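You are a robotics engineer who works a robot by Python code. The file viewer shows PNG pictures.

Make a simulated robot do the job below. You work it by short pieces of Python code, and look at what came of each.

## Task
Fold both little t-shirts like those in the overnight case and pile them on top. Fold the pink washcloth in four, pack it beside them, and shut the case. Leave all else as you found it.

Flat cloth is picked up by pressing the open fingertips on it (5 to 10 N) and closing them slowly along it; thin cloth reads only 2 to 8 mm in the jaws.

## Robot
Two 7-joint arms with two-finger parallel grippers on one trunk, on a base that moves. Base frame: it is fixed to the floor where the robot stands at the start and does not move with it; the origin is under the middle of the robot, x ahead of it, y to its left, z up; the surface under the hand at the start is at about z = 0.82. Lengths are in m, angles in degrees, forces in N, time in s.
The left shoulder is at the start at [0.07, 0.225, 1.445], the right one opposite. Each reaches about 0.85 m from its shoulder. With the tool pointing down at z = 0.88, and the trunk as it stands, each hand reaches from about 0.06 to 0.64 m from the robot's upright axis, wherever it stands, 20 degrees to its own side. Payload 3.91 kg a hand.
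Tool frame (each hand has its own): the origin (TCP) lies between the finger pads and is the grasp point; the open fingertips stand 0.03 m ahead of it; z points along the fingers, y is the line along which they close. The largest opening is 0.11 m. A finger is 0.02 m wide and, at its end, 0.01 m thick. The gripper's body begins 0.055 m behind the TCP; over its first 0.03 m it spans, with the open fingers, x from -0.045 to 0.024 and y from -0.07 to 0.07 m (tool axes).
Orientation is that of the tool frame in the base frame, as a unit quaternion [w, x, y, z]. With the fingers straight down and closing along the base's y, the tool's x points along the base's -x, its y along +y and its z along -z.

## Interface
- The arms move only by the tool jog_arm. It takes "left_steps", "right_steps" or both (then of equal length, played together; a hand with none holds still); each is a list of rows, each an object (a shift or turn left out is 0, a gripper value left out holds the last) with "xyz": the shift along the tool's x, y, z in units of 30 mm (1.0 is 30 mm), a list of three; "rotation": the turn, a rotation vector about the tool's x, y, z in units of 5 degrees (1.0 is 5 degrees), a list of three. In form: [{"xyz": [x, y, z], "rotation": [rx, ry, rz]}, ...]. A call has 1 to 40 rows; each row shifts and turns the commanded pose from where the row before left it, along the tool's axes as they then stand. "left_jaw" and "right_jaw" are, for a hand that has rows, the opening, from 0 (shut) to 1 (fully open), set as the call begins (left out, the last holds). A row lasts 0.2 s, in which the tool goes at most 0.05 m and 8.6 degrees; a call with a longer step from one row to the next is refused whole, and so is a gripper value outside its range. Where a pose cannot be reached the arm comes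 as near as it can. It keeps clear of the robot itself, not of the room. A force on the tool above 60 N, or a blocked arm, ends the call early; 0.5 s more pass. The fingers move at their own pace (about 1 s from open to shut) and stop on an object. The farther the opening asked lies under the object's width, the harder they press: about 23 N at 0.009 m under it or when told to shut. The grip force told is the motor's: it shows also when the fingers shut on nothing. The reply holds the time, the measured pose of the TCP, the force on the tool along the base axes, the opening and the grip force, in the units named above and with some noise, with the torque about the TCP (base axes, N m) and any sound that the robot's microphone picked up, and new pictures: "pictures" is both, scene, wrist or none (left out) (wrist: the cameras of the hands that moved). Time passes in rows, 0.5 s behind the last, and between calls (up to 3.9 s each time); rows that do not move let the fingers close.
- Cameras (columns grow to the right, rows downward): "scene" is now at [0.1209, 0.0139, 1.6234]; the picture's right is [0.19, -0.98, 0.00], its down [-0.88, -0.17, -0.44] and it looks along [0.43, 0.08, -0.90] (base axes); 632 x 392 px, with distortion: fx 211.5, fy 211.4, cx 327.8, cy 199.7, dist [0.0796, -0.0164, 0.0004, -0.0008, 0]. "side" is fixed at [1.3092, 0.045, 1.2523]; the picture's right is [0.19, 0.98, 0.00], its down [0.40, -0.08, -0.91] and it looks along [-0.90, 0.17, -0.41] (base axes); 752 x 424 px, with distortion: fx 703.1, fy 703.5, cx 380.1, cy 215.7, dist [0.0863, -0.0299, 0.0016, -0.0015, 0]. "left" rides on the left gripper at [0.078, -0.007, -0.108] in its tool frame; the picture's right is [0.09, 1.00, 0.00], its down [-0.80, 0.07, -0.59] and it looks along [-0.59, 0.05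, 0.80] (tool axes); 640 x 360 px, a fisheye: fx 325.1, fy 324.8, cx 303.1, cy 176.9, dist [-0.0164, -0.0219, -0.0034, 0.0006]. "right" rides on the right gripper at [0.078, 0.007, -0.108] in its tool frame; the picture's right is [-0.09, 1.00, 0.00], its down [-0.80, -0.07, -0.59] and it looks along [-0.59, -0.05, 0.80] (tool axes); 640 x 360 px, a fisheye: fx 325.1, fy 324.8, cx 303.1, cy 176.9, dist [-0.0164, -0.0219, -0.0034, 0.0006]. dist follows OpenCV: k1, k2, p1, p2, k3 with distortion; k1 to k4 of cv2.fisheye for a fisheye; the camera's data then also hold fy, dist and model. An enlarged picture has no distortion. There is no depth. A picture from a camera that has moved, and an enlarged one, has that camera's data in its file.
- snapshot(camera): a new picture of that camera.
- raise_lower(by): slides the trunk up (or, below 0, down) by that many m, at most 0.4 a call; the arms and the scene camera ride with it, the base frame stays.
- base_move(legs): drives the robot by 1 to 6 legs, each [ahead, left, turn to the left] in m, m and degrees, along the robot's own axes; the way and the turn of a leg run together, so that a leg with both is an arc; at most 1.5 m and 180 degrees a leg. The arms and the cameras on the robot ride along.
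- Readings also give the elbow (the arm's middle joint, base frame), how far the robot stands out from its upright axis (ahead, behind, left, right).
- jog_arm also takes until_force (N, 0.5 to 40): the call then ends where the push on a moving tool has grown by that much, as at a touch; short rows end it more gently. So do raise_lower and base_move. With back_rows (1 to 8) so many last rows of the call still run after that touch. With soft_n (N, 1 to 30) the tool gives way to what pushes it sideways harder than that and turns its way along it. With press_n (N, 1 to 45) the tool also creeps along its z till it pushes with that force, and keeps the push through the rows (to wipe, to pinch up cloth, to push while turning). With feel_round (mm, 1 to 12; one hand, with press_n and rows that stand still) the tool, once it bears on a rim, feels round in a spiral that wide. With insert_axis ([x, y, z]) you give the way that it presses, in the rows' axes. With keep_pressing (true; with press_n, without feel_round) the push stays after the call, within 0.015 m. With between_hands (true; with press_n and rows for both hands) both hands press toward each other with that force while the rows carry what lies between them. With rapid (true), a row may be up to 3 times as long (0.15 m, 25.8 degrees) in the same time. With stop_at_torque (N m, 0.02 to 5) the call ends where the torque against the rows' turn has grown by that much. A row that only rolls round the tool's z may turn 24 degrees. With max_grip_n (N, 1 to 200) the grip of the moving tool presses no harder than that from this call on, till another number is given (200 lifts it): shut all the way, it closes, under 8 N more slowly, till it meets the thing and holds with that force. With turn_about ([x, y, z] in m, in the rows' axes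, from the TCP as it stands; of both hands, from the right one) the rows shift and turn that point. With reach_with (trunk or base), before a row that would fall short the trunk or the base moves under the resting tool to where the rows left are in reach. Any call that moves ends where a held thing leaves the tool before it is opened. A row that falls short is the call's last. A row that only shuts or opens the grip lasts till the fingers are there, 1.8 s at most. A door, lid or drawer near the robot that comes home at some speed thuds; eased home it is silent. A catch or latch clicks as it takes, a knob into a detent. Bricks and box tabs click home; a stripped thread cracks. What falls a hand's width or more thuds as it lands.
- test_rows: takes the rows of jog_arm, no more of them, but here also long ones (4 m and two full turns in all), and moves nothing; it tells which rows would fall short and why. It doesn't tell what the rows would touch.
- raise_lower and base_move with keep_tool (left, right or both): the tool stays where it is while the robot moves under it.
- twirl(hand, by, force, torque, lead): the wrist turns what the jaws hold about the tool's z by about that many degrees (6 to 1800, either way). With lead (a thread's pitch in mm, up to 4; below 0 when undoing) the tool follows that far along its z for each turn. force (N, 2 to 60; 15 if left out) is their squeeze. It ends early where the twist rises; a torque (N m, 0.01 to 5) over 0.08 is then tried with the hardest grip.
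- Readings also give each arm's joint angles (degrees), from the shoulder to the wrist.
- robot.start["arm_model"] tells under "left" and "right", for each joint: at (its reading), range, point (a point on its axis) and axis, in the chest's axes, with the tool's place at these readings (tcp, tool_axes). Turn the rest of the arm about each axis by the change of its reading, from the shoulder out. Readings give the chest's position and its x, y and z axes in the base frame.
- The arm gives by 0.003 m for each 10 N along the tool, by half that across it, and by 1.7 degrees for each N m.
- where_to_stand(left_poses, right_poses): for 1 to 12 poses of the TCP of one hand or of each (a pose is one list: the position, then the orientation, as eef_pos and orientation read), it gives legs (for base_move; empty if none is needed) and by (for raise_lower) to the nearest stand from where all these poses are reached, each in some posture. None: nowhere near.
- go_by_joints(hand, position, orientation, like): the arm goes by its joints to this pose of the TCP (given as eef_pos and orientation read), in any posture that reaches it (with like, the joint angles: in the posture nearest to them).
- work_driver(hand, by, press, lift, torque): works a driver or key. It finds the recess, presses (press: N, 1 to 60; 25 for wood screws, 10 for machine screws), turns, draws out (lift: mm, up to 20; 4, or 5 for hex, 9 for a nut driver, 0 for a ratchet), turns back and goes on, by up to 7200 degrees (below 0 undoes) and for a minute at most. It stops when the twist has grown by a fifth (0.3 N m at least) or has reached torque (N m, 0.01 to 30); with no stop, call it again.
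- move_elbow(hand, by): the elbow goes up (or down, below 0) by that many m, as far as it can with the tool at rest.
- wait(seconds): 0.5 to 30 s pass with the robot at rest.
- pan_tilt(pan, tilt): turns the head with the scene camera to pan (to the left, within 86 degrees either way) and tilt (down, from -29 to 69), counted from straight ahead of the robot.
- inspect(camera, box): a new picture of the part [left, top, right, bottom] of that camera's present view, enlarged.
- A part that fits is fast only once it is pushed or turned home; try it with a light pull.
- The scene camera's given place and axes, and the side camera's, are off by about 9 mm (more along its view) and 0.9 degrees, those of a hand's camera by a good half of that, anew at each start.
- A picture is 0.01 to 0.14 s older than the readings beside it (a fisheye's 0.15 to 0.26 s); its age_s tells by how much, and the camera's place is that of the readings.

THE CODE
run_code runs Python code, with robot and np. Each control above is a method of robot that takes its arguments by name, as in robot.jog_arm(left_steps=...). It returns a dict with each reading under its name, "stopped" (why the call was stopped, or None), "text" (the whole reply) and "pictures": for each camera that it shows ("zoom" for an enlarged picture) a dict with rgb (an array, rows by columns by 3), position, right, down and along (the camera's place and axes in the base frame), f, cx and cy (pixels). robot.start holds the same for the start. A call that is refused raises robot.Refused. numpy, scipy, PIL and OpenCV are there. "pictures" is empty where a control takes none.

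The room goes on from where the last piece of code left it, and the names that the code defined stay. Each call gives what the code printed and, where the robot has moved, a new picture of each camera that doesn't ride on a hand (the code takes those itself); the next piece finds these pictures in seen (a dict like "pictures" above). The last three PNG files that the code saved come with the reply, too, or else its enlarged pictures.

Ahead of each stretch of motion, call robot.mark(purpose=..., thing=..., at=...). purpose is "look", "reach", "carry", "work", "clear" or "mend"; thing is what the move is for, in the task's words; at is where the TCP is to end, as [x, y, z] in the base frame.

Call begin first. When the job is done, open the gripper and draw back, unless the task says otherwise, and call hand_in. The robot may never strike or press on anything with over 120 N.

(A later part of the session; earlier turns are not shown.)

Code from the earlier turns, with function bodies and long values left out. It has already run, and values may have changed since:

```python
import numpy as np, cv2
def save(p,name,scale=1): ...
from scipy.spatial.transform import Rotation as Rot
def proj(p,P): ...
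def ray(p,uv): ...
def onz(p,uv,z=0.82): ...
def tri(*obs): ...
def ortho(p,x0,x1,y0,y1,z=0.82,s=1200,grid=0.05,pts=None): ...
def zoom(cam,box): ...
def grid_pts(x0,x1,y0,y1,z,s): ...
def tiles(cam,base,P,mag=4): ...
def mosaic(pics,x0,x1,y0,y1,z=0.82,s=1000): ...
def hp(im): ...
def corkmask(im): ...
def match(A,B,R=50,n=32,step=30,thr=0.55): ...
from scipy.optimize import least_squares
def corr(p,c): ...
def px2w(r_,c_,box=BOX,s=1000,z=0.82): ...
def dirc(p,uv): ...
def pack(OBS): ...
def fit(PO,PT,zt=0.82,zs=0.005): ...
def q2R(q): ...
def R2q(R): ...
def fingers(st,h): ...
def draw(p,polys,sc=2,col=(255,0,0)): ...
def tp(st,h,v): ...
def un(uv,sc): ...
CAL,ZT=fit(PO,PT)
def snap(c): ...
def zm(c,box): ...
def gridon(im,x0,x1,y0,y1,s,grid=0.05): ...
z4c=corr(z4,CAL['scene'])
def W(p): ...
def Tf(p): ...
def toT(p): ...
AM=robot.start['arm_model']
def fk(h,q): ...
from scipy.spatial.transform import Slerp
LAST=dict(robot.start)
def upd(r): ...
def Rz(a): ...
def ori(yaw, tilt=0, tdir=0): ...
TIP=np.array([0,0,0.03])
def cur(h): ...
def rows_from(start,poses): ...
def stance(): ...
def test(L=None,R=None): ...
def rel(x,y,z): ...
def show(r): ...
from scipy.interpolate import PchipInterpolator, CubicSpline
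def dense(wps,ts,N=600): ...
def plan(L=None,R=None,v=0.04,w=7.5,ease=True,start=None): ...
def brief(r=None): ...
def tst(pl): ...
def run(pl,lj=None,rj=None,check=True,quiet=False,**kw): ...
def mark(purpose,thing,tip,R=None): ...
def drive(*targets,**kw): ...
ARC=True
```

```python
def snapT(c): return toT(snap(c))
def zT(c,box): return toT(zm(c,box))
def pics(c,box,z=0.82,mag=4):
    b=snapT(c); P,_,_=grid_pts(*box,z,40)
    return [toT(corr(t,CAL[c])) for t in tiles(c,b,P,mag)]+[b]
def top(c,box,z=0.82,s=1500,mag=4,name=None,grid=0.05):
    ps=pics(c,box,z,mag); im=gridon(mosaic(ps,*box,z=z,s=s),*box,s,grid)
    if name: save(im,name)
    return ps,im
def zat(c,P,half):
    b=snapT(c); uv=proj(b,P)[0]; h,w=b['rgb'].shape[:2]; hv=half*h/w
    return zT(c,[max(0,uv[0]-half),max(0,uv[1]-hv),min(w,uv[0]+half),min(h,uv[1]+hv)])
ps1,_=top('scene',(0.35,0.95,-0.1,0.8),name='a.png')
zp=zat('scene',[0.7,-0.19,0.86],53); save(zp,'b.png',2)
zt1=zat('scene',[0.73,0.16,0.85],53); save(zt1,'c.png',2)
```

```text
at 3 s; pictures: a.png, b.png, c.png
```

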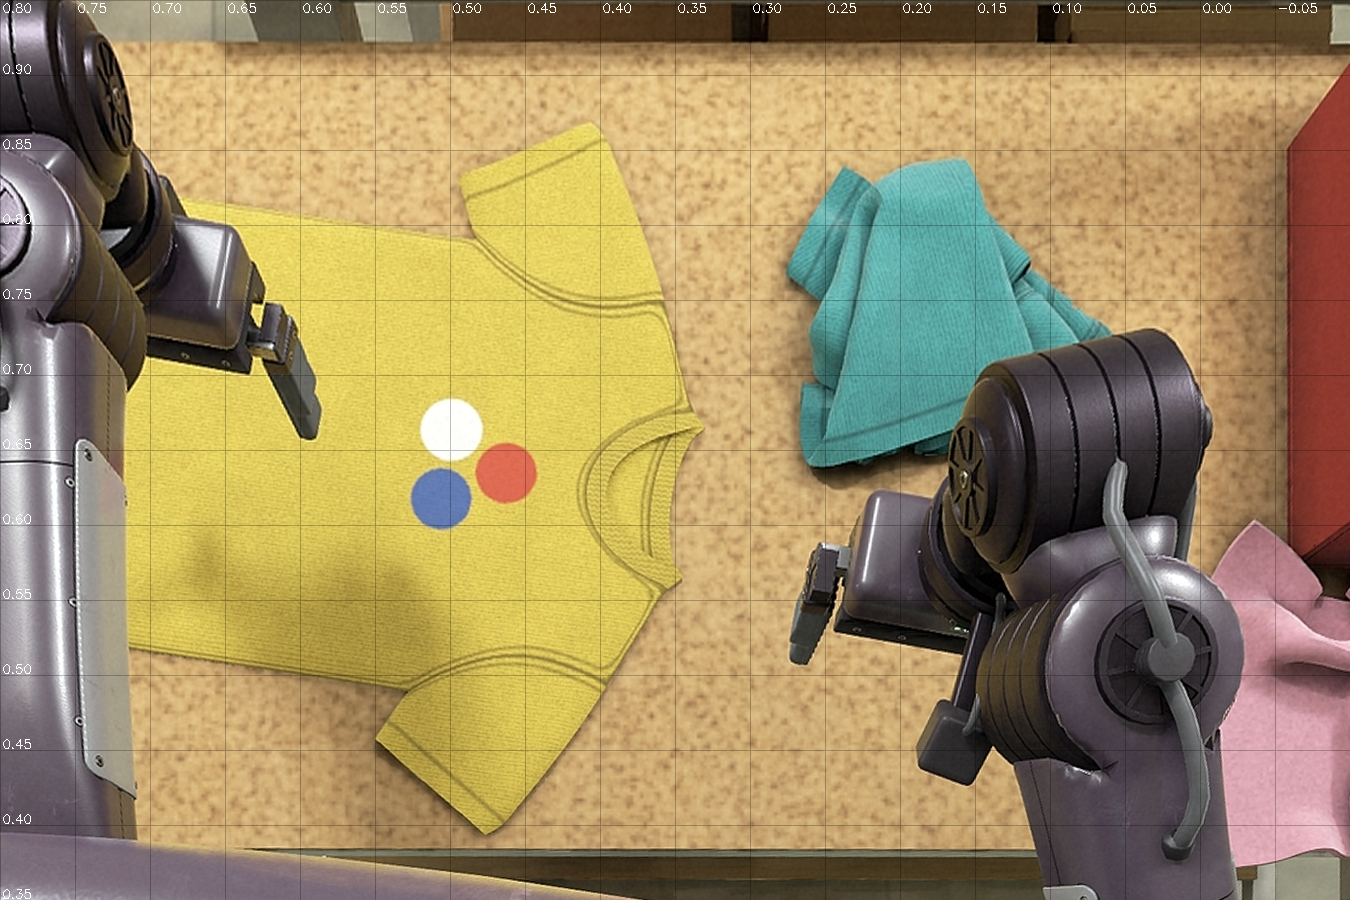

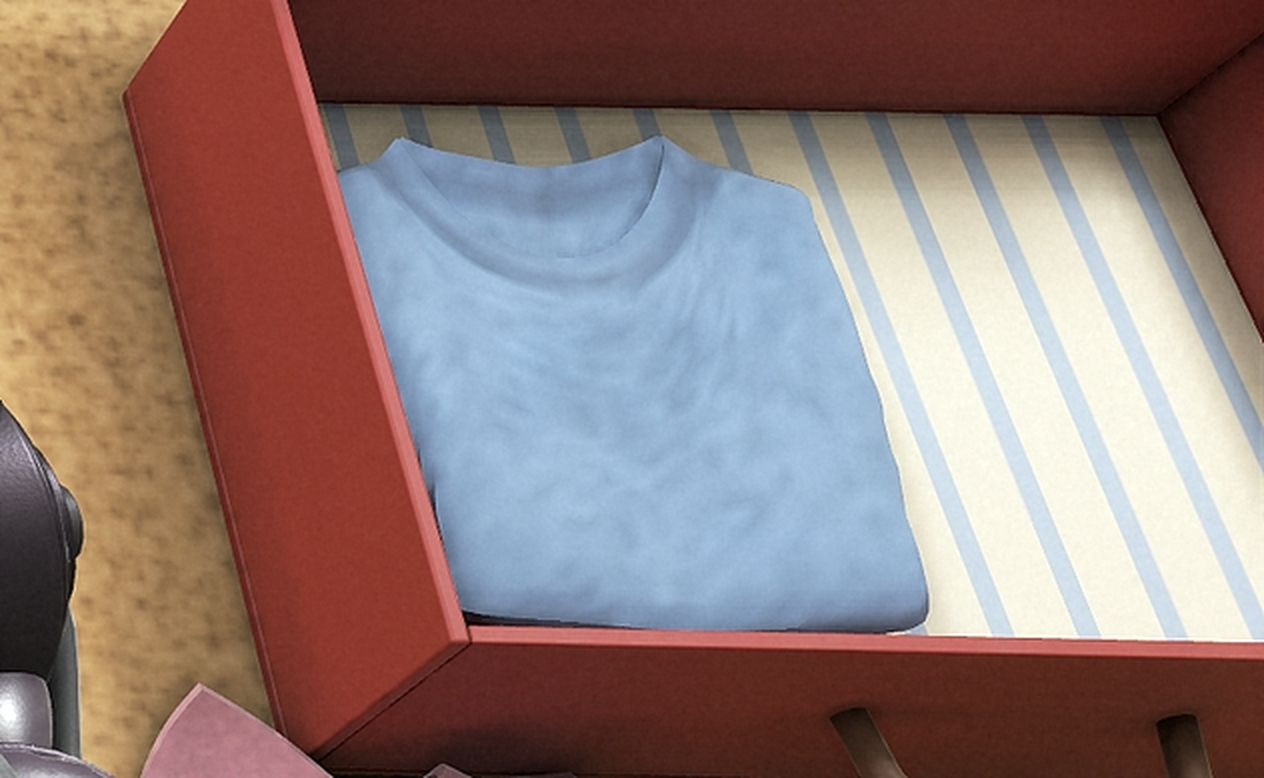

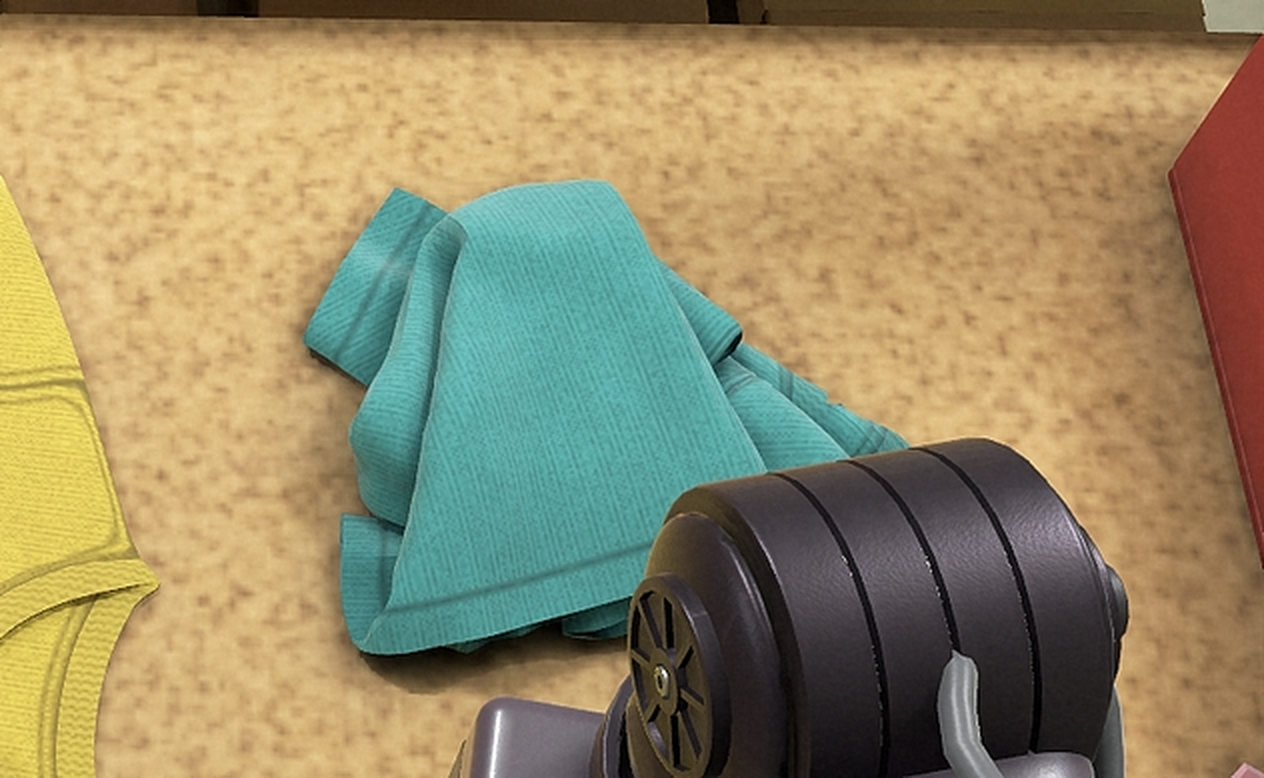

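```python
a=toT(z4c)
for u1,u2 in[((482,166),(400,138)),((742,220),(661,135)),((857,300),(808,192)),((590,305),(565,258))]:
    print(tri((a,un(u1,2)),(zp,un(u2,2))))
for z in(0.85,0.86,0.87):
    print(z,'near right',onz(zp,un((929,605),2),z),onz(zp,un((900,629),2),z),'near mid',onz(zp,un((700,630),2),z),'left',onz(a,un((372,200),2),z),onz(a,un((330,515),2),z),'right',onz(a,un((790,680),2),z))
# lid
zl2=zT('scene',[440,40,632,160]); save(zl2,'a.png',2)
gL=np.array([0.740,0.381]); gR=np.array([0.507,0.415])
for hL in(0.825,):
    pl=plan([([*gL,0.88],ori(-5)),([*gL,0.817],ori(-5))],[([*gR,0.88],ori(-12)),([*gR,0.817],ori(-12))])
    print(len(pl['left']),tst(pl))
```

```text
(array([ 0.806, -0.134,  0.857]), [0.0002, 0.0002])
(array([ 0.807, -0.226,  0.86 ]), [0.0005, 0.0005])
(array([ 0.779, -0.266,  0.865]), [0.0004, 0.0004])
(array([ 0.755, -0.179,  0.857]), [0.0003, 0.0003])
0.85 near right [ 0.624 -0.266  0.85 ] [ 0.615 -0.254  0.85 ] near mid [ 0.613 -0.188  0.85 ] left [ 0.784 -0.099  0.85 ] [ 0.645 -0.107  0.85 ] right [ 0.628 -0.263  0.85 ]
0.86 near right [ 0.619 -0.258  0.86 ] [ 0.61  -0.245  0.86 ] near mid [ 0.609 -0.181  0.86 ] left [ 0.775 -0.097  0.86 ] [ 0.638 -0.105  0.86 ] right [ 0.622 -0.259  0.86 ]
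0.87 near right [ 0.614 -0.249  0.87 ] [ 0.606 -0.237  0.87 ] near mid [ 0.604 -0.173  0.87 ] left [ 0.767 -0.096  0.87 ] [ 0.631 -0.103  0.87 ] right [ 0.615 -0.255  0.87 ]
11 left hand would fall short: row 10, 11 (row 10: the arm is stretched; short by 0.037 m and 0.0 degrees; the last pose is in reach with the trunk moved by -0.2 m; with reach_with the robot looks for a place from which the rows are in reach)
right hand would fall short: row 10 (row 10: the arm would meet the robot's body; short by 0.012 m and 0.0 degrees; another posture of the arm reaches the last pose; with reach_with the robot looks for a place from which the rows are in reach)
at 3 s; pictures: scene, side, a.png
```

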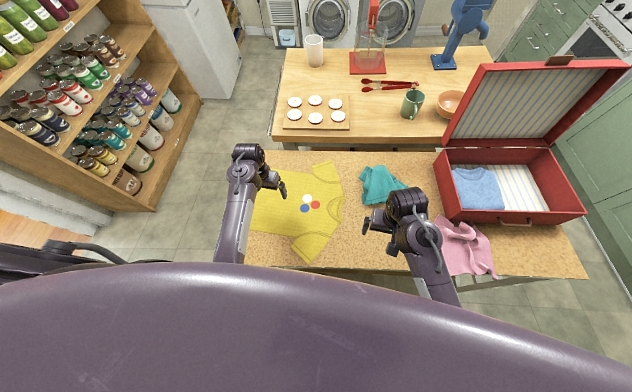

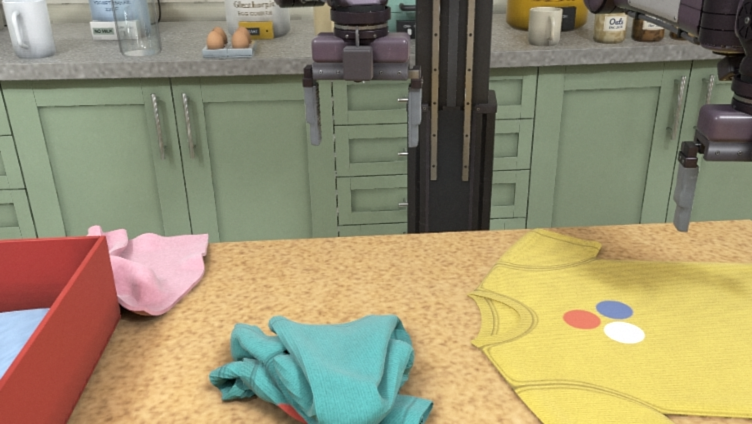

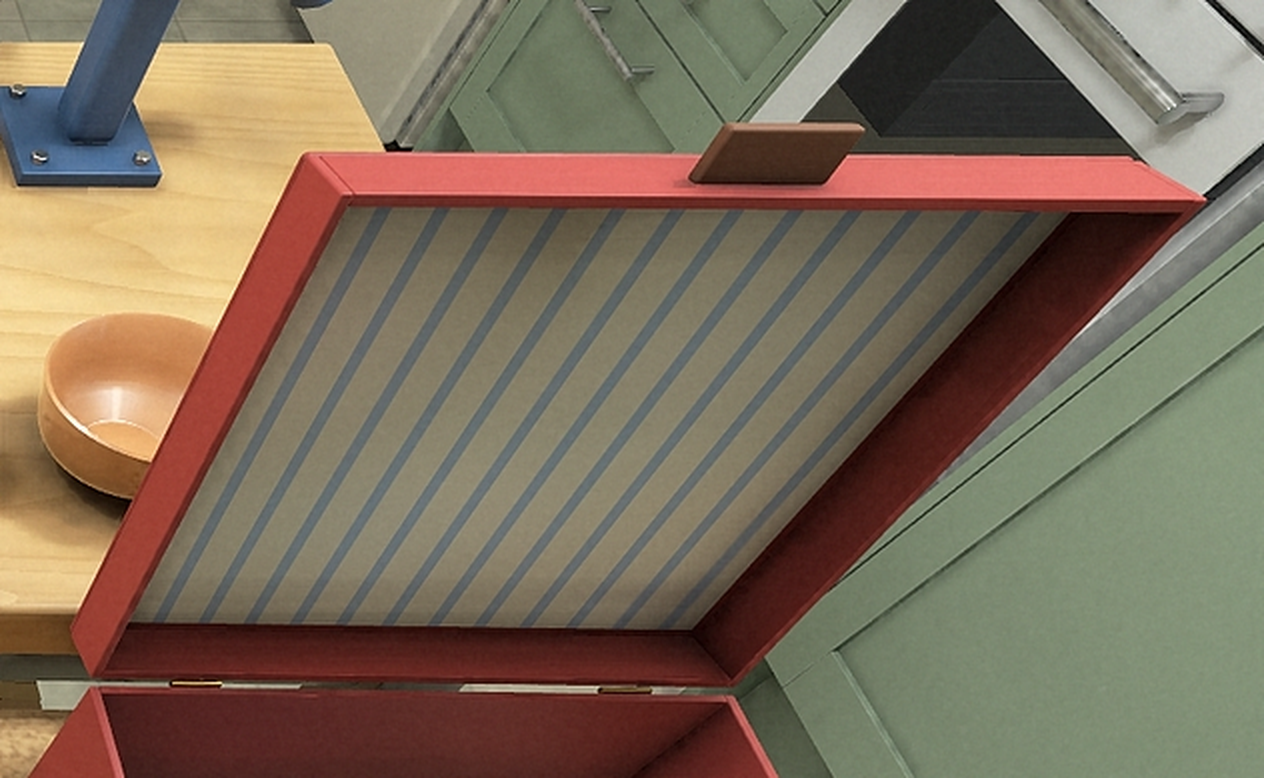

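```python
gL=np.array([0.7512,0.379]); gR=np.array([0.4953,0.418]); Qg=ori(-8.5)
mark('reach','yellow t-shirt, shoulders',[*gL,0.82],Qg)
pl=plan([([*gL,0.975],Qg)],[([*gR,0.975],Qg)])
print(tst(pl))
r=run(pl,lj=0.33,rj=0.33)
r=upd(robot.raise_lower(by=-0.125)); brief(r)
pl=plan([([*gL,0.817],Qg)],[([*gR,0.817],Qg)]); print(tst(pl))
hl=snapT('left'); hr=snapT('right')
save(np.vstack([hl['rgb'],hr['rgb']]),'a.png',1.5)
```

```text
every row is in reach
  > left joints allow a turn about the tool's z of: [250.0, 0.0]
  > right joints allow a turn about the tool's z of: [120.0, -20.0]
left tip [0.751 0.38  0.975] F [-1.2 -0.5  1.4] open 0.0365 grip 0.1 q [ 40  -7  -9  48 -15 -88  28] elb [0.422 0.531 1.229]
right tip [0.495 0.42  0.975] F [-0.2 -0.5  1. ] open 0.0361 grip 0.0 q [   7   -6  -48   91    5 -100   42] elb [0.206 0.202 1.152]
stance [  0.123   0.401 -10.1  ] chest z 1.4444 t 6.6
left tip [0.751 0.38  0.85 ] F [-0.2  1.1  1.2] open 0.0365 grip 0.1 q [ 40  -7  -9  48 -16 -88  30] elb [0.423 0.531 1.105]
right tip [0.495 0.42  0.851] F [-1.1  0.1  2.6] open 0.0361 grip 0.2 q [   7   -6  -48   91    5 -100   42] elb [0.207 0.203 1.028]
stance [  0.123   0.401 -10.1  ] chest z 1.3199 t 8.7
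every row is in reach
at 9 s; pictures: scene, side, a.png
```

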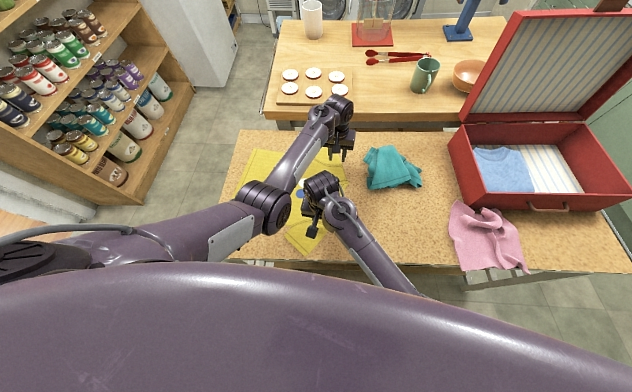

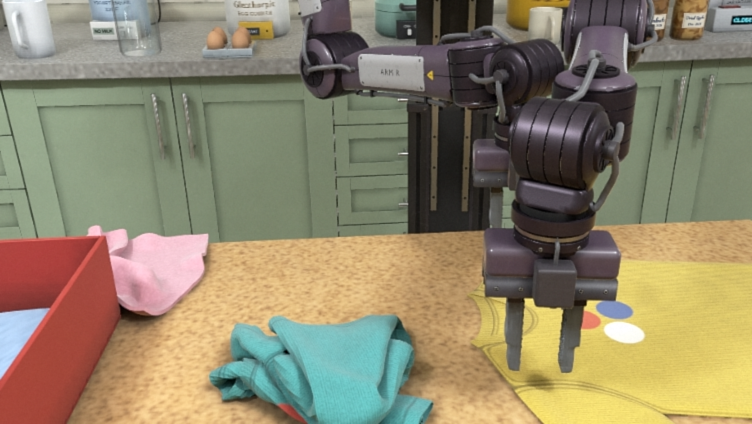

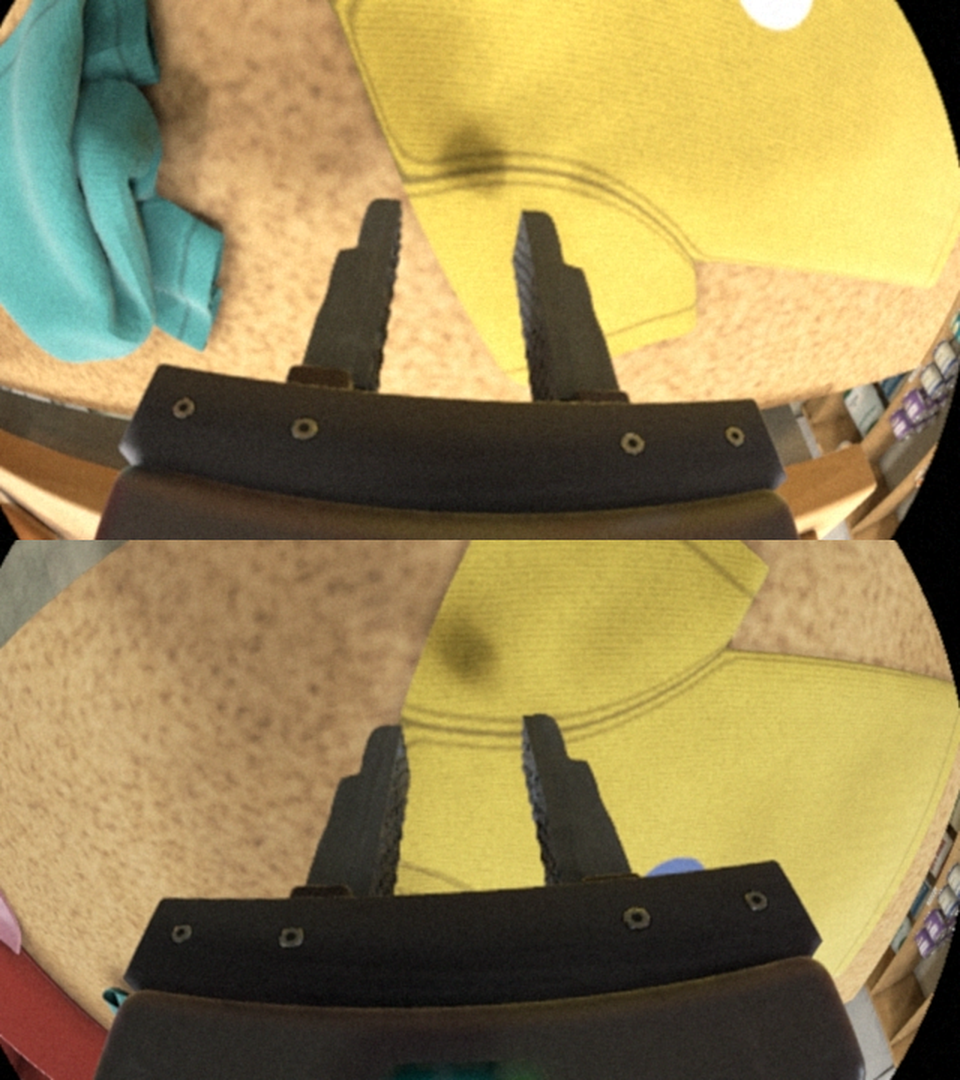

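```python
def virt(wps,st2,dz):
    # map poses meant for stance st2 and trunk raised by dz to the present stance, for dry tests
    s=stance(); Rr=Rz(s[2]-st2[2]); o=[]
    for p,Q in wps:
        q=Rr@(np.array(p,float)-np.array([st2[0],st2[1],0]))+np.array([s[0],s[1],-dz]); o.append((q,Rr@Q))
    return o
def pair(mid,ang,sep,z,yl,yr,tilt=0,tdir=0):
    d=Rz(ang)@np.array([0,sep/2,0]); m=np.array([mid[0],mid[1],z])
    return (m+d,ori(yl,tilt,tdir)),(m-d,ori(yr,tilt,tdir))
sep=0.259
A=[pair((0.63,0.45),-98.5,sep,0.93,-8.5,-8.5),pair((0.64,0.52),-90,sep,1.065,0,0,10,30)]
B=[pair((0.68,0.52),-60,sep,1.19,30,30,25,10),pair((0.75,0.49),-25,sep,1.19,60,70,25,0),pair((0.79,0.47),0,sep,1.19,75,105,15,0)]
C=[pair((0.83,0.48),0,sep,1.17,70,110,10,0),pair((0.65,0.48),0,sep,1.0,70,110,0,0),pair((0.52,0.48),0,sep,0.88,80,100,5,0),pair((0.45,0.48),0,sep,0.833,90,90,40,0)]
s=stance()
for i in(1,2,3):
    L=[a[0] for a in A]+virt([a[0] for a in B],s,0.125)+virt([a[0] for a in C],(0.17,0.48,0),0.125)
    R_=[a[1] for a in A]+virt([a[1] for a in B],s,0.125)+virt([a[1] for a in C],(0.17,0.48,0),0.125)
    n=[2,5,9][i-1]
    print(test(L[:n],R_[:n])['text'],'\n')
```

```text
right hand would fall short: row 1, 2 (row 1: the arm would meet the robot's body; short by 0.07 m and 0.0 degrees; the last pose is in reach with the trunk moved by -0.2 m; with reach_with the robot looks for a place from which the rows are in reach) 

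left hand would fall short: row 4, 5 (row 4: joint 5, 7 at its end (1 is at the shoulder); short by 0.01 m and 12.0 degrees; another posture of the arm reaches the last pose; with reach_with the robot looks for a place from which the rows are in reach)
right hand would fall short: row 1, 2, 3, 4, 5 (row 1: the arm would meet the robot's body; short by 0.07 m and 0.0 degrees; the last pose is in reach with the trunk moved by -0.05 m; with reach_with the robot looks for a place from which the rows are in reach) 

left hand would fall short: row 4, 5, 6, 7, 8, 9 (row 4: joint 5, 7 at its end (1 is at the shoulder); short by 0.01 m and 12.0 degrees; another posture of the arm reaches the last pose; with reach_with the robot looks for a place from which the rows are in reach)
right hand would fall short: row 1, 2, 3, 4, 5, 6, 7, 8, 9 (row 1: the arm would meet the robot's body; short by 0.07 m and 0.0 degrees; another posture of the arm reaches the last pose; with reach_with the robot looks for a place from which the rows are in reach)
at 9 s; pictures: scene, side
```

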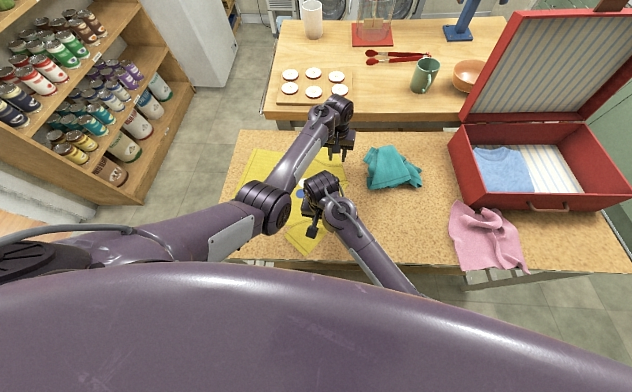

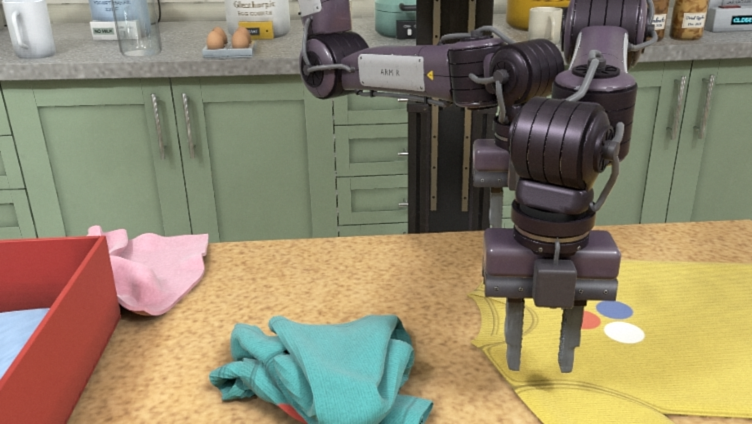

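```python
def rodr(ax,a):
    K=np.array([[0,-ax[2],ax[1]],[ax[2],0,-ax[0]],[-ax[1],ax[0],0]]); return np.eye(3)+np.sin(a)*K+(1-np.cos(a))*K@K
AMn={h:dict(p=np.array(m['point']),a=np.array(m['axis'])/np.linalg.norm(m['axis'],axis=1)[:,None],at=np.array(m['at']),rng=np.array(m['range']),tcp=np.array(m['tcp']),R=Rot.from_matrix(np.array(m['tool_axes']).T).as_matrix()) for h,m in AM.items()}
def fkT(h,q,st,cz):
    m=AMn[h]; R=Rz(st[2]); t=np.array([st[0],st[1],cz])+R@np.array([0.002,0,0]); pts=[]
    d=np.radians(np.asarray(q)-m['at'])
    for i in range(7):
        p=m['p'][i]; pts.append(R@p+t); Ri=rodr(m['a'][i],d[i]); t=t+R@(p-Ri@p); R=R@Ri
    Q=R@m['R']; return R@m['tcp']+t+Q@TIP,Q,np.array(pts)
def solve(h,p,Q,st,cz,q0,wt=1.0,j6=-93):
    rng=AMn[h]['rng'].copy().astype(float); rng[:,0]+=6; rng[:,1]-=6; rng[5,0]=j6; rng[3,0]=22; rng[1,0]=-12; rng[4]=[-55,55]
    def res(q):
        t,R,pts=fkT(h,q,st,cz); e=np.degrees(Rot.from_matrix(Q.T@R).as_rotvec())
        return np.r_[(t-p)*3000,e[:2]*wt,e[2]*2,(q-q0)*0.06,q[4]*0.1]
    r=least_squares(res,np.clip(q0,rng[:,0]+.01,rng[:,1]-.01),bounds=(rng[:,0],rng[:,1]),max_nfev=60)
    t,R,pts=fkT(h,r.x,st,cz); return r.x,R,np.linalg.norm(t-p),pts
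def segd(a,b,c,d):
    s=np.linspace(0,1,12)[:,None]; A=a+(b-a)*s; B=c+(d-c)*s
    return np.linalg.norm(A[:,None]-B[None],axis=2).min()
def caps(t,Q,pts):
    o=t-Q@TIP
    return [(pts[1],pts[3],.045),(pts[3],pts[5],.042),(pts[5],o-Q[:,2]*.09,.04),(o+Q@np.array([-.005,.045,-.075]),o+Q@np.array([-.005,-.045,-.075]),.033),
            (o+Q@np.array([-.03,0,-.07]),o+Q@np.array([.085,0,-.115]),.02),(o-Q[:,2]*.05,t,.012)]
def clear(cl,cr): return min(segd(a[0],a[1],b[0],b[1])-a[2]-b[2] for a in cl for b in cr)
def auto(L=None,R=None,st=None,cz=None,q0=None,verbose=True,wt=1.0,j6=-93):
    st=stance() if st is None else st; cz=LAST['chest position'][2] if cz is None else cz
    q={h:np.array((q0 or {}).get(h,LAST[h+'_joint angles']),float) for h in('left','right')}
    out={'left':[],'right':[]}; n=len(L or R)
    for i in range(n):
        c={}; s=''
        for h,x in(('left',L),('right',R)):
            if x:
                q[h],Q,e,pts=solve(h,np.array(x[i][0],float),x[i][1],st,cz,q[h],wt,j6)
                dev=np.degrees(Rot.from_matrix(x[i][1].T@Q).magnitude())
                out[h].append((np.array(x[i][0],float),Q if dev>2 else x[i][1]))
                s+=' %s e%.3f dev%3.0f q%s elbz %.2f'%(h[0],e,dev,np.round(q[h]).astype(int),pts[3][2])
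            c[h]=caps(*fkT(h,q[h],st,cz))
        if verbose: print(i,s,'clr %.3f'%clear(c['left'],c['right']))
    return out['left'] or None,out['right'] or None,q
def LR(A): return [a[0] for a in A],[a[1] for a in A]
A=[pair((0.627,0.42),-98.5,sep,0.89,-8.5,-8.5),pair((0.64,0.47),-95,sep,0.98,-5,-5),pair((0.66,0.50),-80,sep,1.065,10,10)]
B=[pair((0.70,0.50),-55,sep,1.19,35,35),pair((0.74,0.49),-28,sep,1.19,57,67),pair((0.78,0.45),-5,sep,1.19,70,100)]
C=[pair((0.83,0.48),0,sep,1.17,70,110),pair((0.74,0.48),0,sep,1.085,70,110),pair((0.65,0.48),0,sep,1.0,70,110),pair((0.52,0.48),0,sep,0.88,80,100,5,0),pair((0.45,0.48),0,sep,0.833,90,90,35,0)]
LA,RA,q=auto(*LR(A)); LB,RB,q=auto(*LR(B),cz=1.444,q0=q); LC,RC,q=auto(*LR(C),st=(0.17,0.48,0),cz=1.444,q0=q)
L=LA+virt(LB,s,0.125)+virt(LC,(0.17,0.48,0),0.125); R_=RA+virt(RB,s,0.125)+virt(RC,(0.17,0.48,0),0.125)
print(test(L,R_)['text'])
```

```text
0  l e0.000 dev  3 q[ 37  -6  -7  58 -16 -93  27] elbz 1.09 r e0.000 dev 13 q[  3  -3 -48 102   1 -93  46] elbz 1.02 clr 0.021
1  l e0.000 dev 21 q[ 25  -2  -4  89  -5 -93  14] elbz 1.06 r e0.000 dev 25 q[  4  -6 -51 111   0 -93  46] elbz 1.03 clr -0.029
2  l e0.001 dev 33 q[ 24   0   1 101   0 -93  19] elbz 1.06 r e0.001 dev 36 q[  6  -7 -49 120  -1 -93  30] elbz 1.03 clr 0.018
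0  l e0.001 dev 32 q[ 27   3   6  98   2 -93  37] elbz 1.19 r e0.001 dev 36 q[ 11  -9 -39 115  -1 -93  -4] elbz 1.16 clr 0.082
1  l e0.001 dev 32 q[ 25   4   8  99   2 -93  56] elbz 1.18 r e0.001 dev 33 q[ 22 -12 -30 100   0 -93 -44] elbz 1.18 clr 0.117
2  l e0.001 dev 33 q[ 24   3   6 102   1 -93  72] elbz 1.18 r e0.000 dev 26 q[ 41 -12 -26  76  -6 -93 -75] elbz 1.24 clr 0.117
0  l e0.001 dev 27 q[ 32  -5  -8  88   1 -93  79] elbz 1.20 r e0.001 dev 27 q[ 32  -5  -7  88  -4 -93 -98] elbz 1.20 clr 0.136
1  l e0.000 dev 21 q[ 14  -3 -10 100   0 -93  81] elbz 1.16 r e0.000 dev 21 q[ 14  -3 -10 100  -1 -93 -99] elbz 1.16 clr 0.135
2  l e0.000 dev 11 q[  1   0 -13 103   0 -93  83] elbz 1.14 r e0.000 dev 11 q[  1   0 -13 103   0 -93 -97] elbz 1.14 clr 0.130
3  l e0.000 dev  0 q[-17   8 -21 103   4 -80  98] elbz 1.15 r e0.000 dev  0 q[-17   8 -21 103   4 -80 -81] elbz 1.15 clr 0.113
4  l e0.000 dev  1 q[-45  -1 -17 102  18 -22  85] elbz 1.22 r e0.000 dev  1 q[-45  -1 -17 101  18 -22 -95] elbz 1.22 clr 0.113
right hand would fall short: row 5, 6, 11 (row 5: the arm would meet the robot's body; short by 0.094 m and 34.0 degrees; another posture of the arm reaches the last pose; with reach_with the robot looks for a place from which the rows are in reach)
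at 9 s; pictures: scene, side
```

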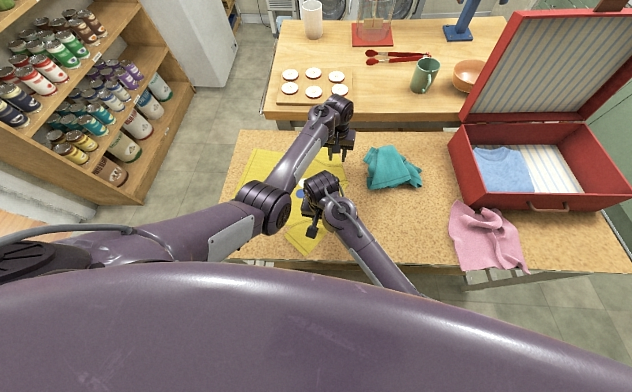

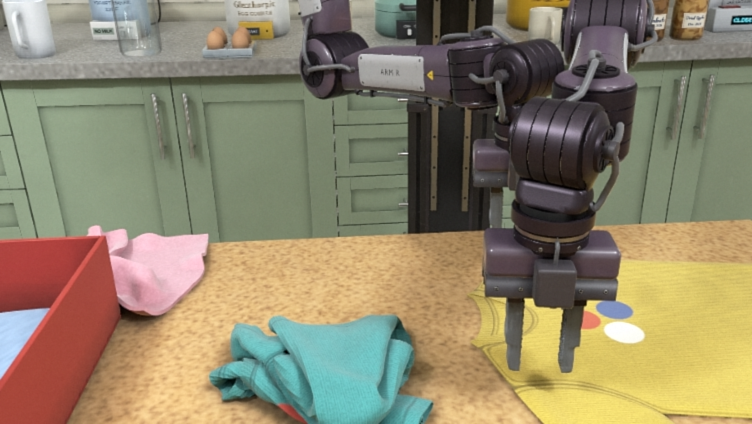

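```python
def solve(h,p,Q,st,cz,q0,wt=1.0,j6=-95):
    rng=AMn[h]['rng'].copy().astype(float); rng[:,0]+=6; rng[:,1]-=6; rng[5,0]=j6; rng[3,0]=22; rng[1,0]=-12; rng[4]=[-55,55]
    def res(q):
        t,R,pts=fkT(h,q,st,cz); e=np.degrees(Rot.from_matrix(Q.T@R).as_rotvec())
        lim=j6+14*np.exp(-(q[6]/42)**4)
        return np.r_[(t-p)*3000,e[:2]*wt,e[2]*2,(q-q0)*0.06,q[4]*0.1,6*max(0,lim-q[5])]
    r=least_squares(res,np.clip(q0,rng[:,0]+.01,rng[:,1]-.01),bounds=(rng[:,0],rng[:,1]),max_nfev=80)
    t,R,pts=fkT(h,r.x,st,cz); return r.x,R,np.linalg.norm(t-p),pts
B=[pair((0.645,0.41),-85,sep,1.02,0,0),pair((0.68,0.45),-60,sep,1.13,30,25),pair((0.73,0.48),-30,sep,1.19,55,70),pair((0.79,0.48),-5,sep,1.19,66,108),pair((0.83,0.48),0,sep,1.175,68,112)]
C=[pair((0.825,0.48),0,sep,1.15,68,112),pair((0.74,0.48),0,sep,1.065,68,112),pair((0.65,0.48),0,sep,0.985,70,110),pair((0.53,0.48),0,sep,0.88,80,100,8,0),pair((0.45,0.48),0,sep,0.833,90,90,28,0)]
LB,RB,q=auto(*LR(B),cz=1.444,j6=-95); LC,RC,q=auto(*LR(C),cz=1.444,q0=q,j6=-95)
L=virt(LB+LC,s,0.125); R_=virt(RB+RC,s,0.125)
print(test(L,R_)['text'])
```

```text
0  l e0.000 dev  0 q[ 44  -4  -3  48 -33 -92  48] elbz 1.25 r e0.000 dev 13 q[  2  -4 -36 103 -31 -95  57] elbz 1.15 clr 0.068
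1  l e0.000 dev 22 q[ 29  -1   6  88 -24 -95  59] elbz 1.19 r e0.001 dev 31 q[  7  -7 -29 114 -55 -93  49] elbz 1.15 clr 0.076
2  l e0.001 dev 31 q[ 26   3   9 100  -6 -95  61] elbz 1.18 r e0.001 dev 42 q[ 20  -7 -22 106 -55 -82   1] elbz 1.17 clr 0.130
3  l e0.001 dev 30 q[ 27   5   9  98   0 -95  66] elbz 1.19 r e0.000 dev 28 q[ 52 -12 -25  63 -55 -86 -35] elbz 1.28 clr 0.115
4  l e0.001 dev 25 q[ 34   6   8  86   0 -95  68] elbz 1.21 r e0.000 dev 25 q[ 68 -12 -27  35 -55 -65 -39] elbz 1.35 clr 0.131
0  l e0.000 dev 22 q[ 33   6   8  83   0 -95  68] elbz 1.21 r e0.000 dev 23 q[ 68 -12 -29  31 -55 -61 -39] elbz 1.35 clr 0.132
1  l e0.000 dev 16 q[ 17   3  10  94   0 -95  68] elbz 1.16 r e0.000 dev 14 q[ 48 -12 -25  50 -55 -80 -40] elbz 1.26 clr 0.123
2  l e0.000 dev  7 q[  3   1  10  99   0 -95  70] elbz 1.15 r e0.000 dev  5 q[ 27 -12 -27  66 -22 -92 -68] elbz 1.19 clr 0.117
3  l e0.000 dev  0 q[-20  -4   9 104   2 -76  78] elbz 1.16 r e0.000 dev  0 q[  6   2 -42  82  -5 -79 -63] elbz 1.15 clr 0.113
4  l e0.000 dev  0 q[-42 -12  11 106  -2 -35  85] elbz 1.21 r e0.000 dev  1 q[  6  21 -76  89  26 -56 -46] elbz 1.16 clr 0.112
right hand would fall short: row 4 (row 4: the arm would meet the robot's body; short by 0.116 m and 45.0 degrees; another posture of the arm reaches the last pose; with reach_with the robot looks for a place from which the rows are in reach)
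at 9 s; pictures: scene, side
```

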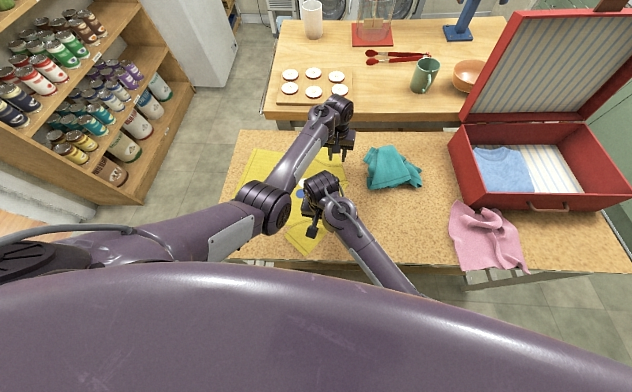

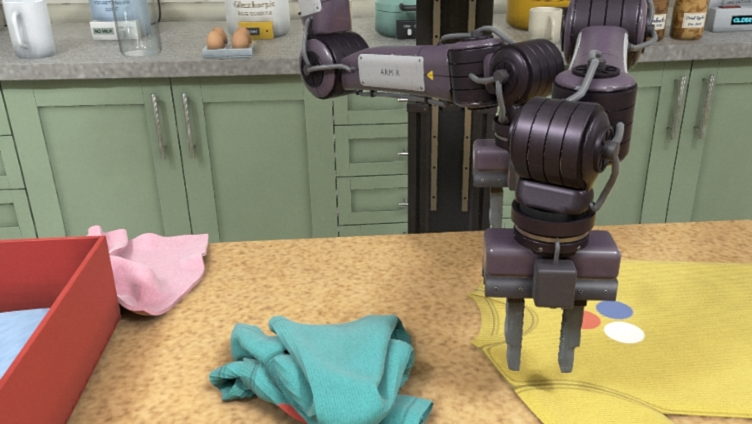

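```python
W5=0.8
def solve(h,p,Q,st,cz,q0,wt=1.0,j6=-95):
    rng=AMn[h]['rng'].copy().astype(float); rng[:,0]+=6; rng[:,1]-=6; rng[5,0]=j6; rng[3,0]=22; rng[1,0]=-12; rng[4]=[-55,55]
    def res(q):
        t,R,pts=fkT(h,q,st,cz); e=np.degrees(Rot.from_matrix(Q.T@R).as_rotvec())
        lim=j6+14*np.exp(-(q[6]/42)**4)
        return np.r_[(t-p)*3000,e[:2]*wt,e[2]*2,(q-q0)*0.06,q[4]*(0.1+W5*np.exp(-((q[5]+90)/20)**2)),6*max(0,lim-q[5])]
    r=least_squares(res,np.clip(q0,rng[:,0]+.01,rng[:,1]-.01),bounds=(rng[:,0],rng[:,1]),max_nfev=80)
    t,R,pts=fkT(h,r.x,st,cz); return r.x,R,np.linalg.norm(t-p),pts
B=[pair((0.645,0.41),-85,sep,1.02,0,0),pair((0.68,0.45),-60,sep,1.12,30,30),pair((0.73,0.48),-30,sep,1.18,55,70),pair((0.79,0.48),-5,sep,1.185,66,105),pair((0.825,0.48),0,sep,1.175,68,112)]
LB,RB,q=auto(*LR(B),cz=1.444,j6=-93); LC,RC,q=auto(*LR(C),cz=1.444,q0=q,j6=-95)
L=virt(LB+LC,s,0.125); R_=virt(RB+RC,s,0.125)
print(test(L,R_)['text'])
```

```text
0  l e0.000 dev 16 q[ 30   0 -16  70  -9 -85  36] elbz 1.20 r e0.000 dev 18 q[  6   6 -50 107  -5 -90  47] elbz 1.15 clr 0.045
1  l e0.000 dev 24 q[ 26   4  -5  89  -6 -92  51] elbz 1.19 r e0.001 dev 38 q[ -2   2 -38 120   0 -80  -1] elbz 1.14 clr 0.100
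2  l e0.001 dev 31 q[ 24   4   7 100  -1 -93  59] elbz 1.18 r e0.001 dev 32 q[ 18 -12 -29 104   5 -93 -55] elbz 1.17 clr 0.119
3  l e0.001 dev 32 q[ 25   4   9  99   0 -93  66] elbz 1.18 r e0.001 dev 29 q[ 47 -12 -36  69  -2 -91 -76] elbz 1.26 clr 0.106
4  l e0.001 dev 28 q[ 31   5   9  90   0 -93  68] elbz 1.20 r e0.001 dev 33 q[ 51 -12 -34  59 -12 -79 -74] elbz 1.27 clr 0.113
0  l e0.000 dev 22 q[ 33   6   8  83   0 -95  68] elbz 1.21 r e0.000 dev 31 q[ 51 -12 -32  55 -19 -76 -69] elbz 1.27 clr 0.117
1  l e0.000 dev 16 q[ 17   3  10  94   0 -95  68] elbz 1.16 r e0.000 dev 19 q[ 37 -12 -34  64  -3 -86 -83] elbz 1.22 clr 0.111
2  l e0.000 dev  7 q[  3   1  10  99   0 -95  70] elbz 1.15 r e0.000 dev  5 q[ 25 -12 -32  68   0 -92 -86] elbz 1.19 clr 0.116
3  l e0.000 dev  0 q[-20  -4  10 104   0 -76  80] elbz 1.16 r e0.000 dev  0 q[  5   1 -41  82   0 -79 -69] elbz 1.15 clr 0.113
4  l e0.000 dev  0 q[-42 -11  10 106  -2 -35  86] elbz 1.21 r e0.000 dev  1 q[-10  13 -58  89  32 -48 -71] elbz 1.15 clr 0.113
right hand would fall short: row 3, 4, 5, 6, 7, 8, 9 (row 3: the arm would meet the robot's body; short by 0.054 m and 19.0 degrees; another posture of the arm reaches the last pose; with reach_with the robot looks for a place from which the rows are in reach)
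at 9 s; pictures: scene, side
```

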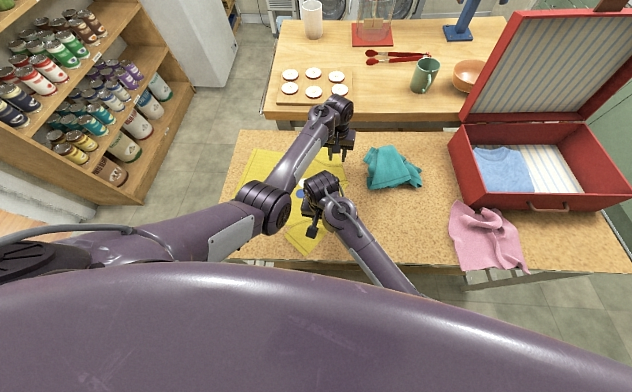

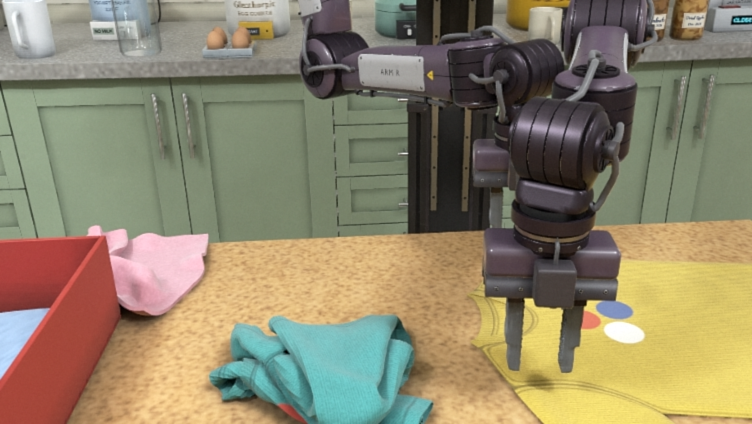

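```python
for st2,j6 in[(s,-80),((0.14,0.48,0),-93),((0.14,0.48,0),-85)]:
    B1=B[:2]; B2=B[2:]
    LB,RB,q=auto(*LR(B1),cz=1.444,j6=j6,verbose=False); LB2,RB2,q=auto(*LR(B2),st=st2,cz=1.444,q0=q,j6=j6,verbose=False); LC,RC,q=auto(*LR(C),st=st2,cz=1.444,q0=q,j6=-95,verbose=False)
    L=virt(LB,s,0.125)+virt(LB2+LC,st2,0.125); R_=virt(RB,s,0.125)+virt(RB2+RC,st2,0.125)
    print(st2,j6,test(L,R_)['text'])
```

```text
[  0.123   0.401 -10.1  ] -80 right hand would fall short: row 3, 4, 5, 6, 7, 8, 9, 10 (row 3: the arm would meet the robot's body; short by 0.089 m and 38.0 degrees; another posture of the arm reaches the last pose; with reach_with the robot looks for a place from which the rows are in reach)
(0.14, 0.48, 0) -93 every row is in reach
(0.14, 0.48, 0) -85 every row is in reach
at 9 s; pictures: scene, side
```

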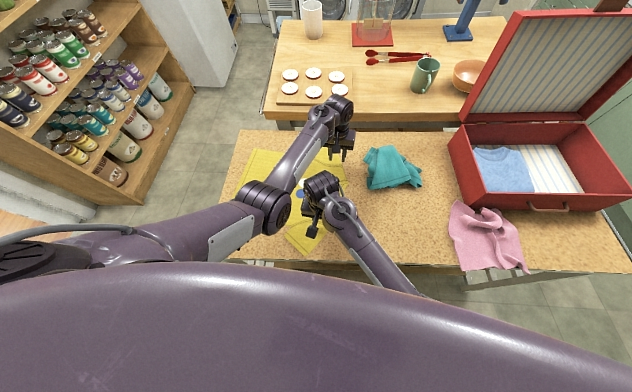

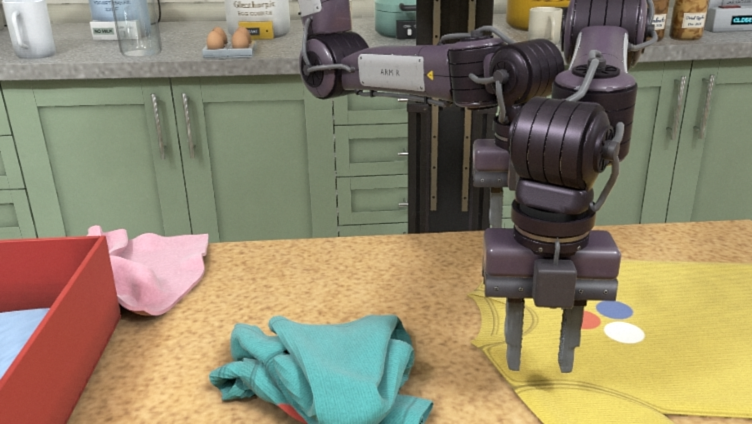

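```python
def solve(h,p,Q,st,cz,q0,wt=1.0,j6=-95):
    rng=AMn[h]['rng'].copy().astype(float); rng[:,0]+=6; rng[:,1]-=6; rng[5,0]=j6; rng[3,0]=22; rng[1,0]=-6; rng[4]=[-55,55]
    def res(q):
        t,R,pts=fkT(h,q,st,cz); e=np.degrees(Rot.from_matrix(Q.T@R).as_rotvec())
        lim=j6+8*np.exp(-(q[6]/35)**4)
        return np.r_[(t-p)*3000,e[:2]*wt,e[2]*2,(q-q0)*0.06,q[4]*(0.1+W5*np.exp(-((q[5]+90)/20)**2)),6*max(0,lim-q[5])]
    r=least_squares(res,np.clip(q0,rng[:,0]+.01,rng[:,1]-.01),bounds=(rng[:,0],rng[:,1]),max_nfev=80)
    t,R,pts=fkT(h,r.x,st,cz); return r.x,R,np.linalg.norm(t-p),pts
Z={'xyz':[0,0,0],'rotation':[0,0,0]}
def still(hs,n,**kw):
    a={h+'_steps':[Z]*n for h in hs}; r=upd(robot.jog_arm(**a,**kw)); brief(r); return r
BOTH=('left','right')
r=run(plan([([*gL,0.827],Qg)],[([*gR,0.827],Qg)],v=0.015))
r=still(BOTH,6,press_n=7)
hl=snapT('left'); hr=snapT('right')
save(np.vstack([hl['rgb'],hr['rgb']]),'a.png',1.5)
```

```text
> left joints allow a turn about the tool's z of: [240.0, -20.0]
  > right joints allow a turn about the tool's z of: [70.0, -30.0]
left tip [0.752 0.379 0.827] F [-1.8  1.2  0.7] open 0.0365 grip 0.2 q [ 42  -7 -11  41 -15 -83  29] elb [0.429 0.53  1.111]
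right tip [0.495 0.418 0.826] F [-1.1  0.1  1.5] open 0.0361 grip 0.0 q [  7  -6 -48  87   5 -96  42] elb [0.203 0.201 1.027]
stance [  0.123   0.401 -10.1  ] chest z 1.3199 t 9.8
  > left joints allow a turn about the tool's z of: [240.0, -30.0]
  > right joints allow a turn about the tool's z of: [60.0, -40.0]
left tip [0.752 0.379 0.821] F [-2.5  2.2  7.2] open 0.0365 grip 0.2 q [ 42  -7 -11  39 -14 -82  29] elb [0.432 0.529 1.114]
right tip [0.495 0.418 0.822] F [-0.8 -0.1  6.6] open 0.0361 grip 0.1 q [  7  -7 -47  86   5 -96  41] elb [0.204 0.204 1.027]
stance [  0.123   0.401 -10.1  ] chest z 1.32 t 11.2
at 11 s; pictures: scene, side, a.png
```

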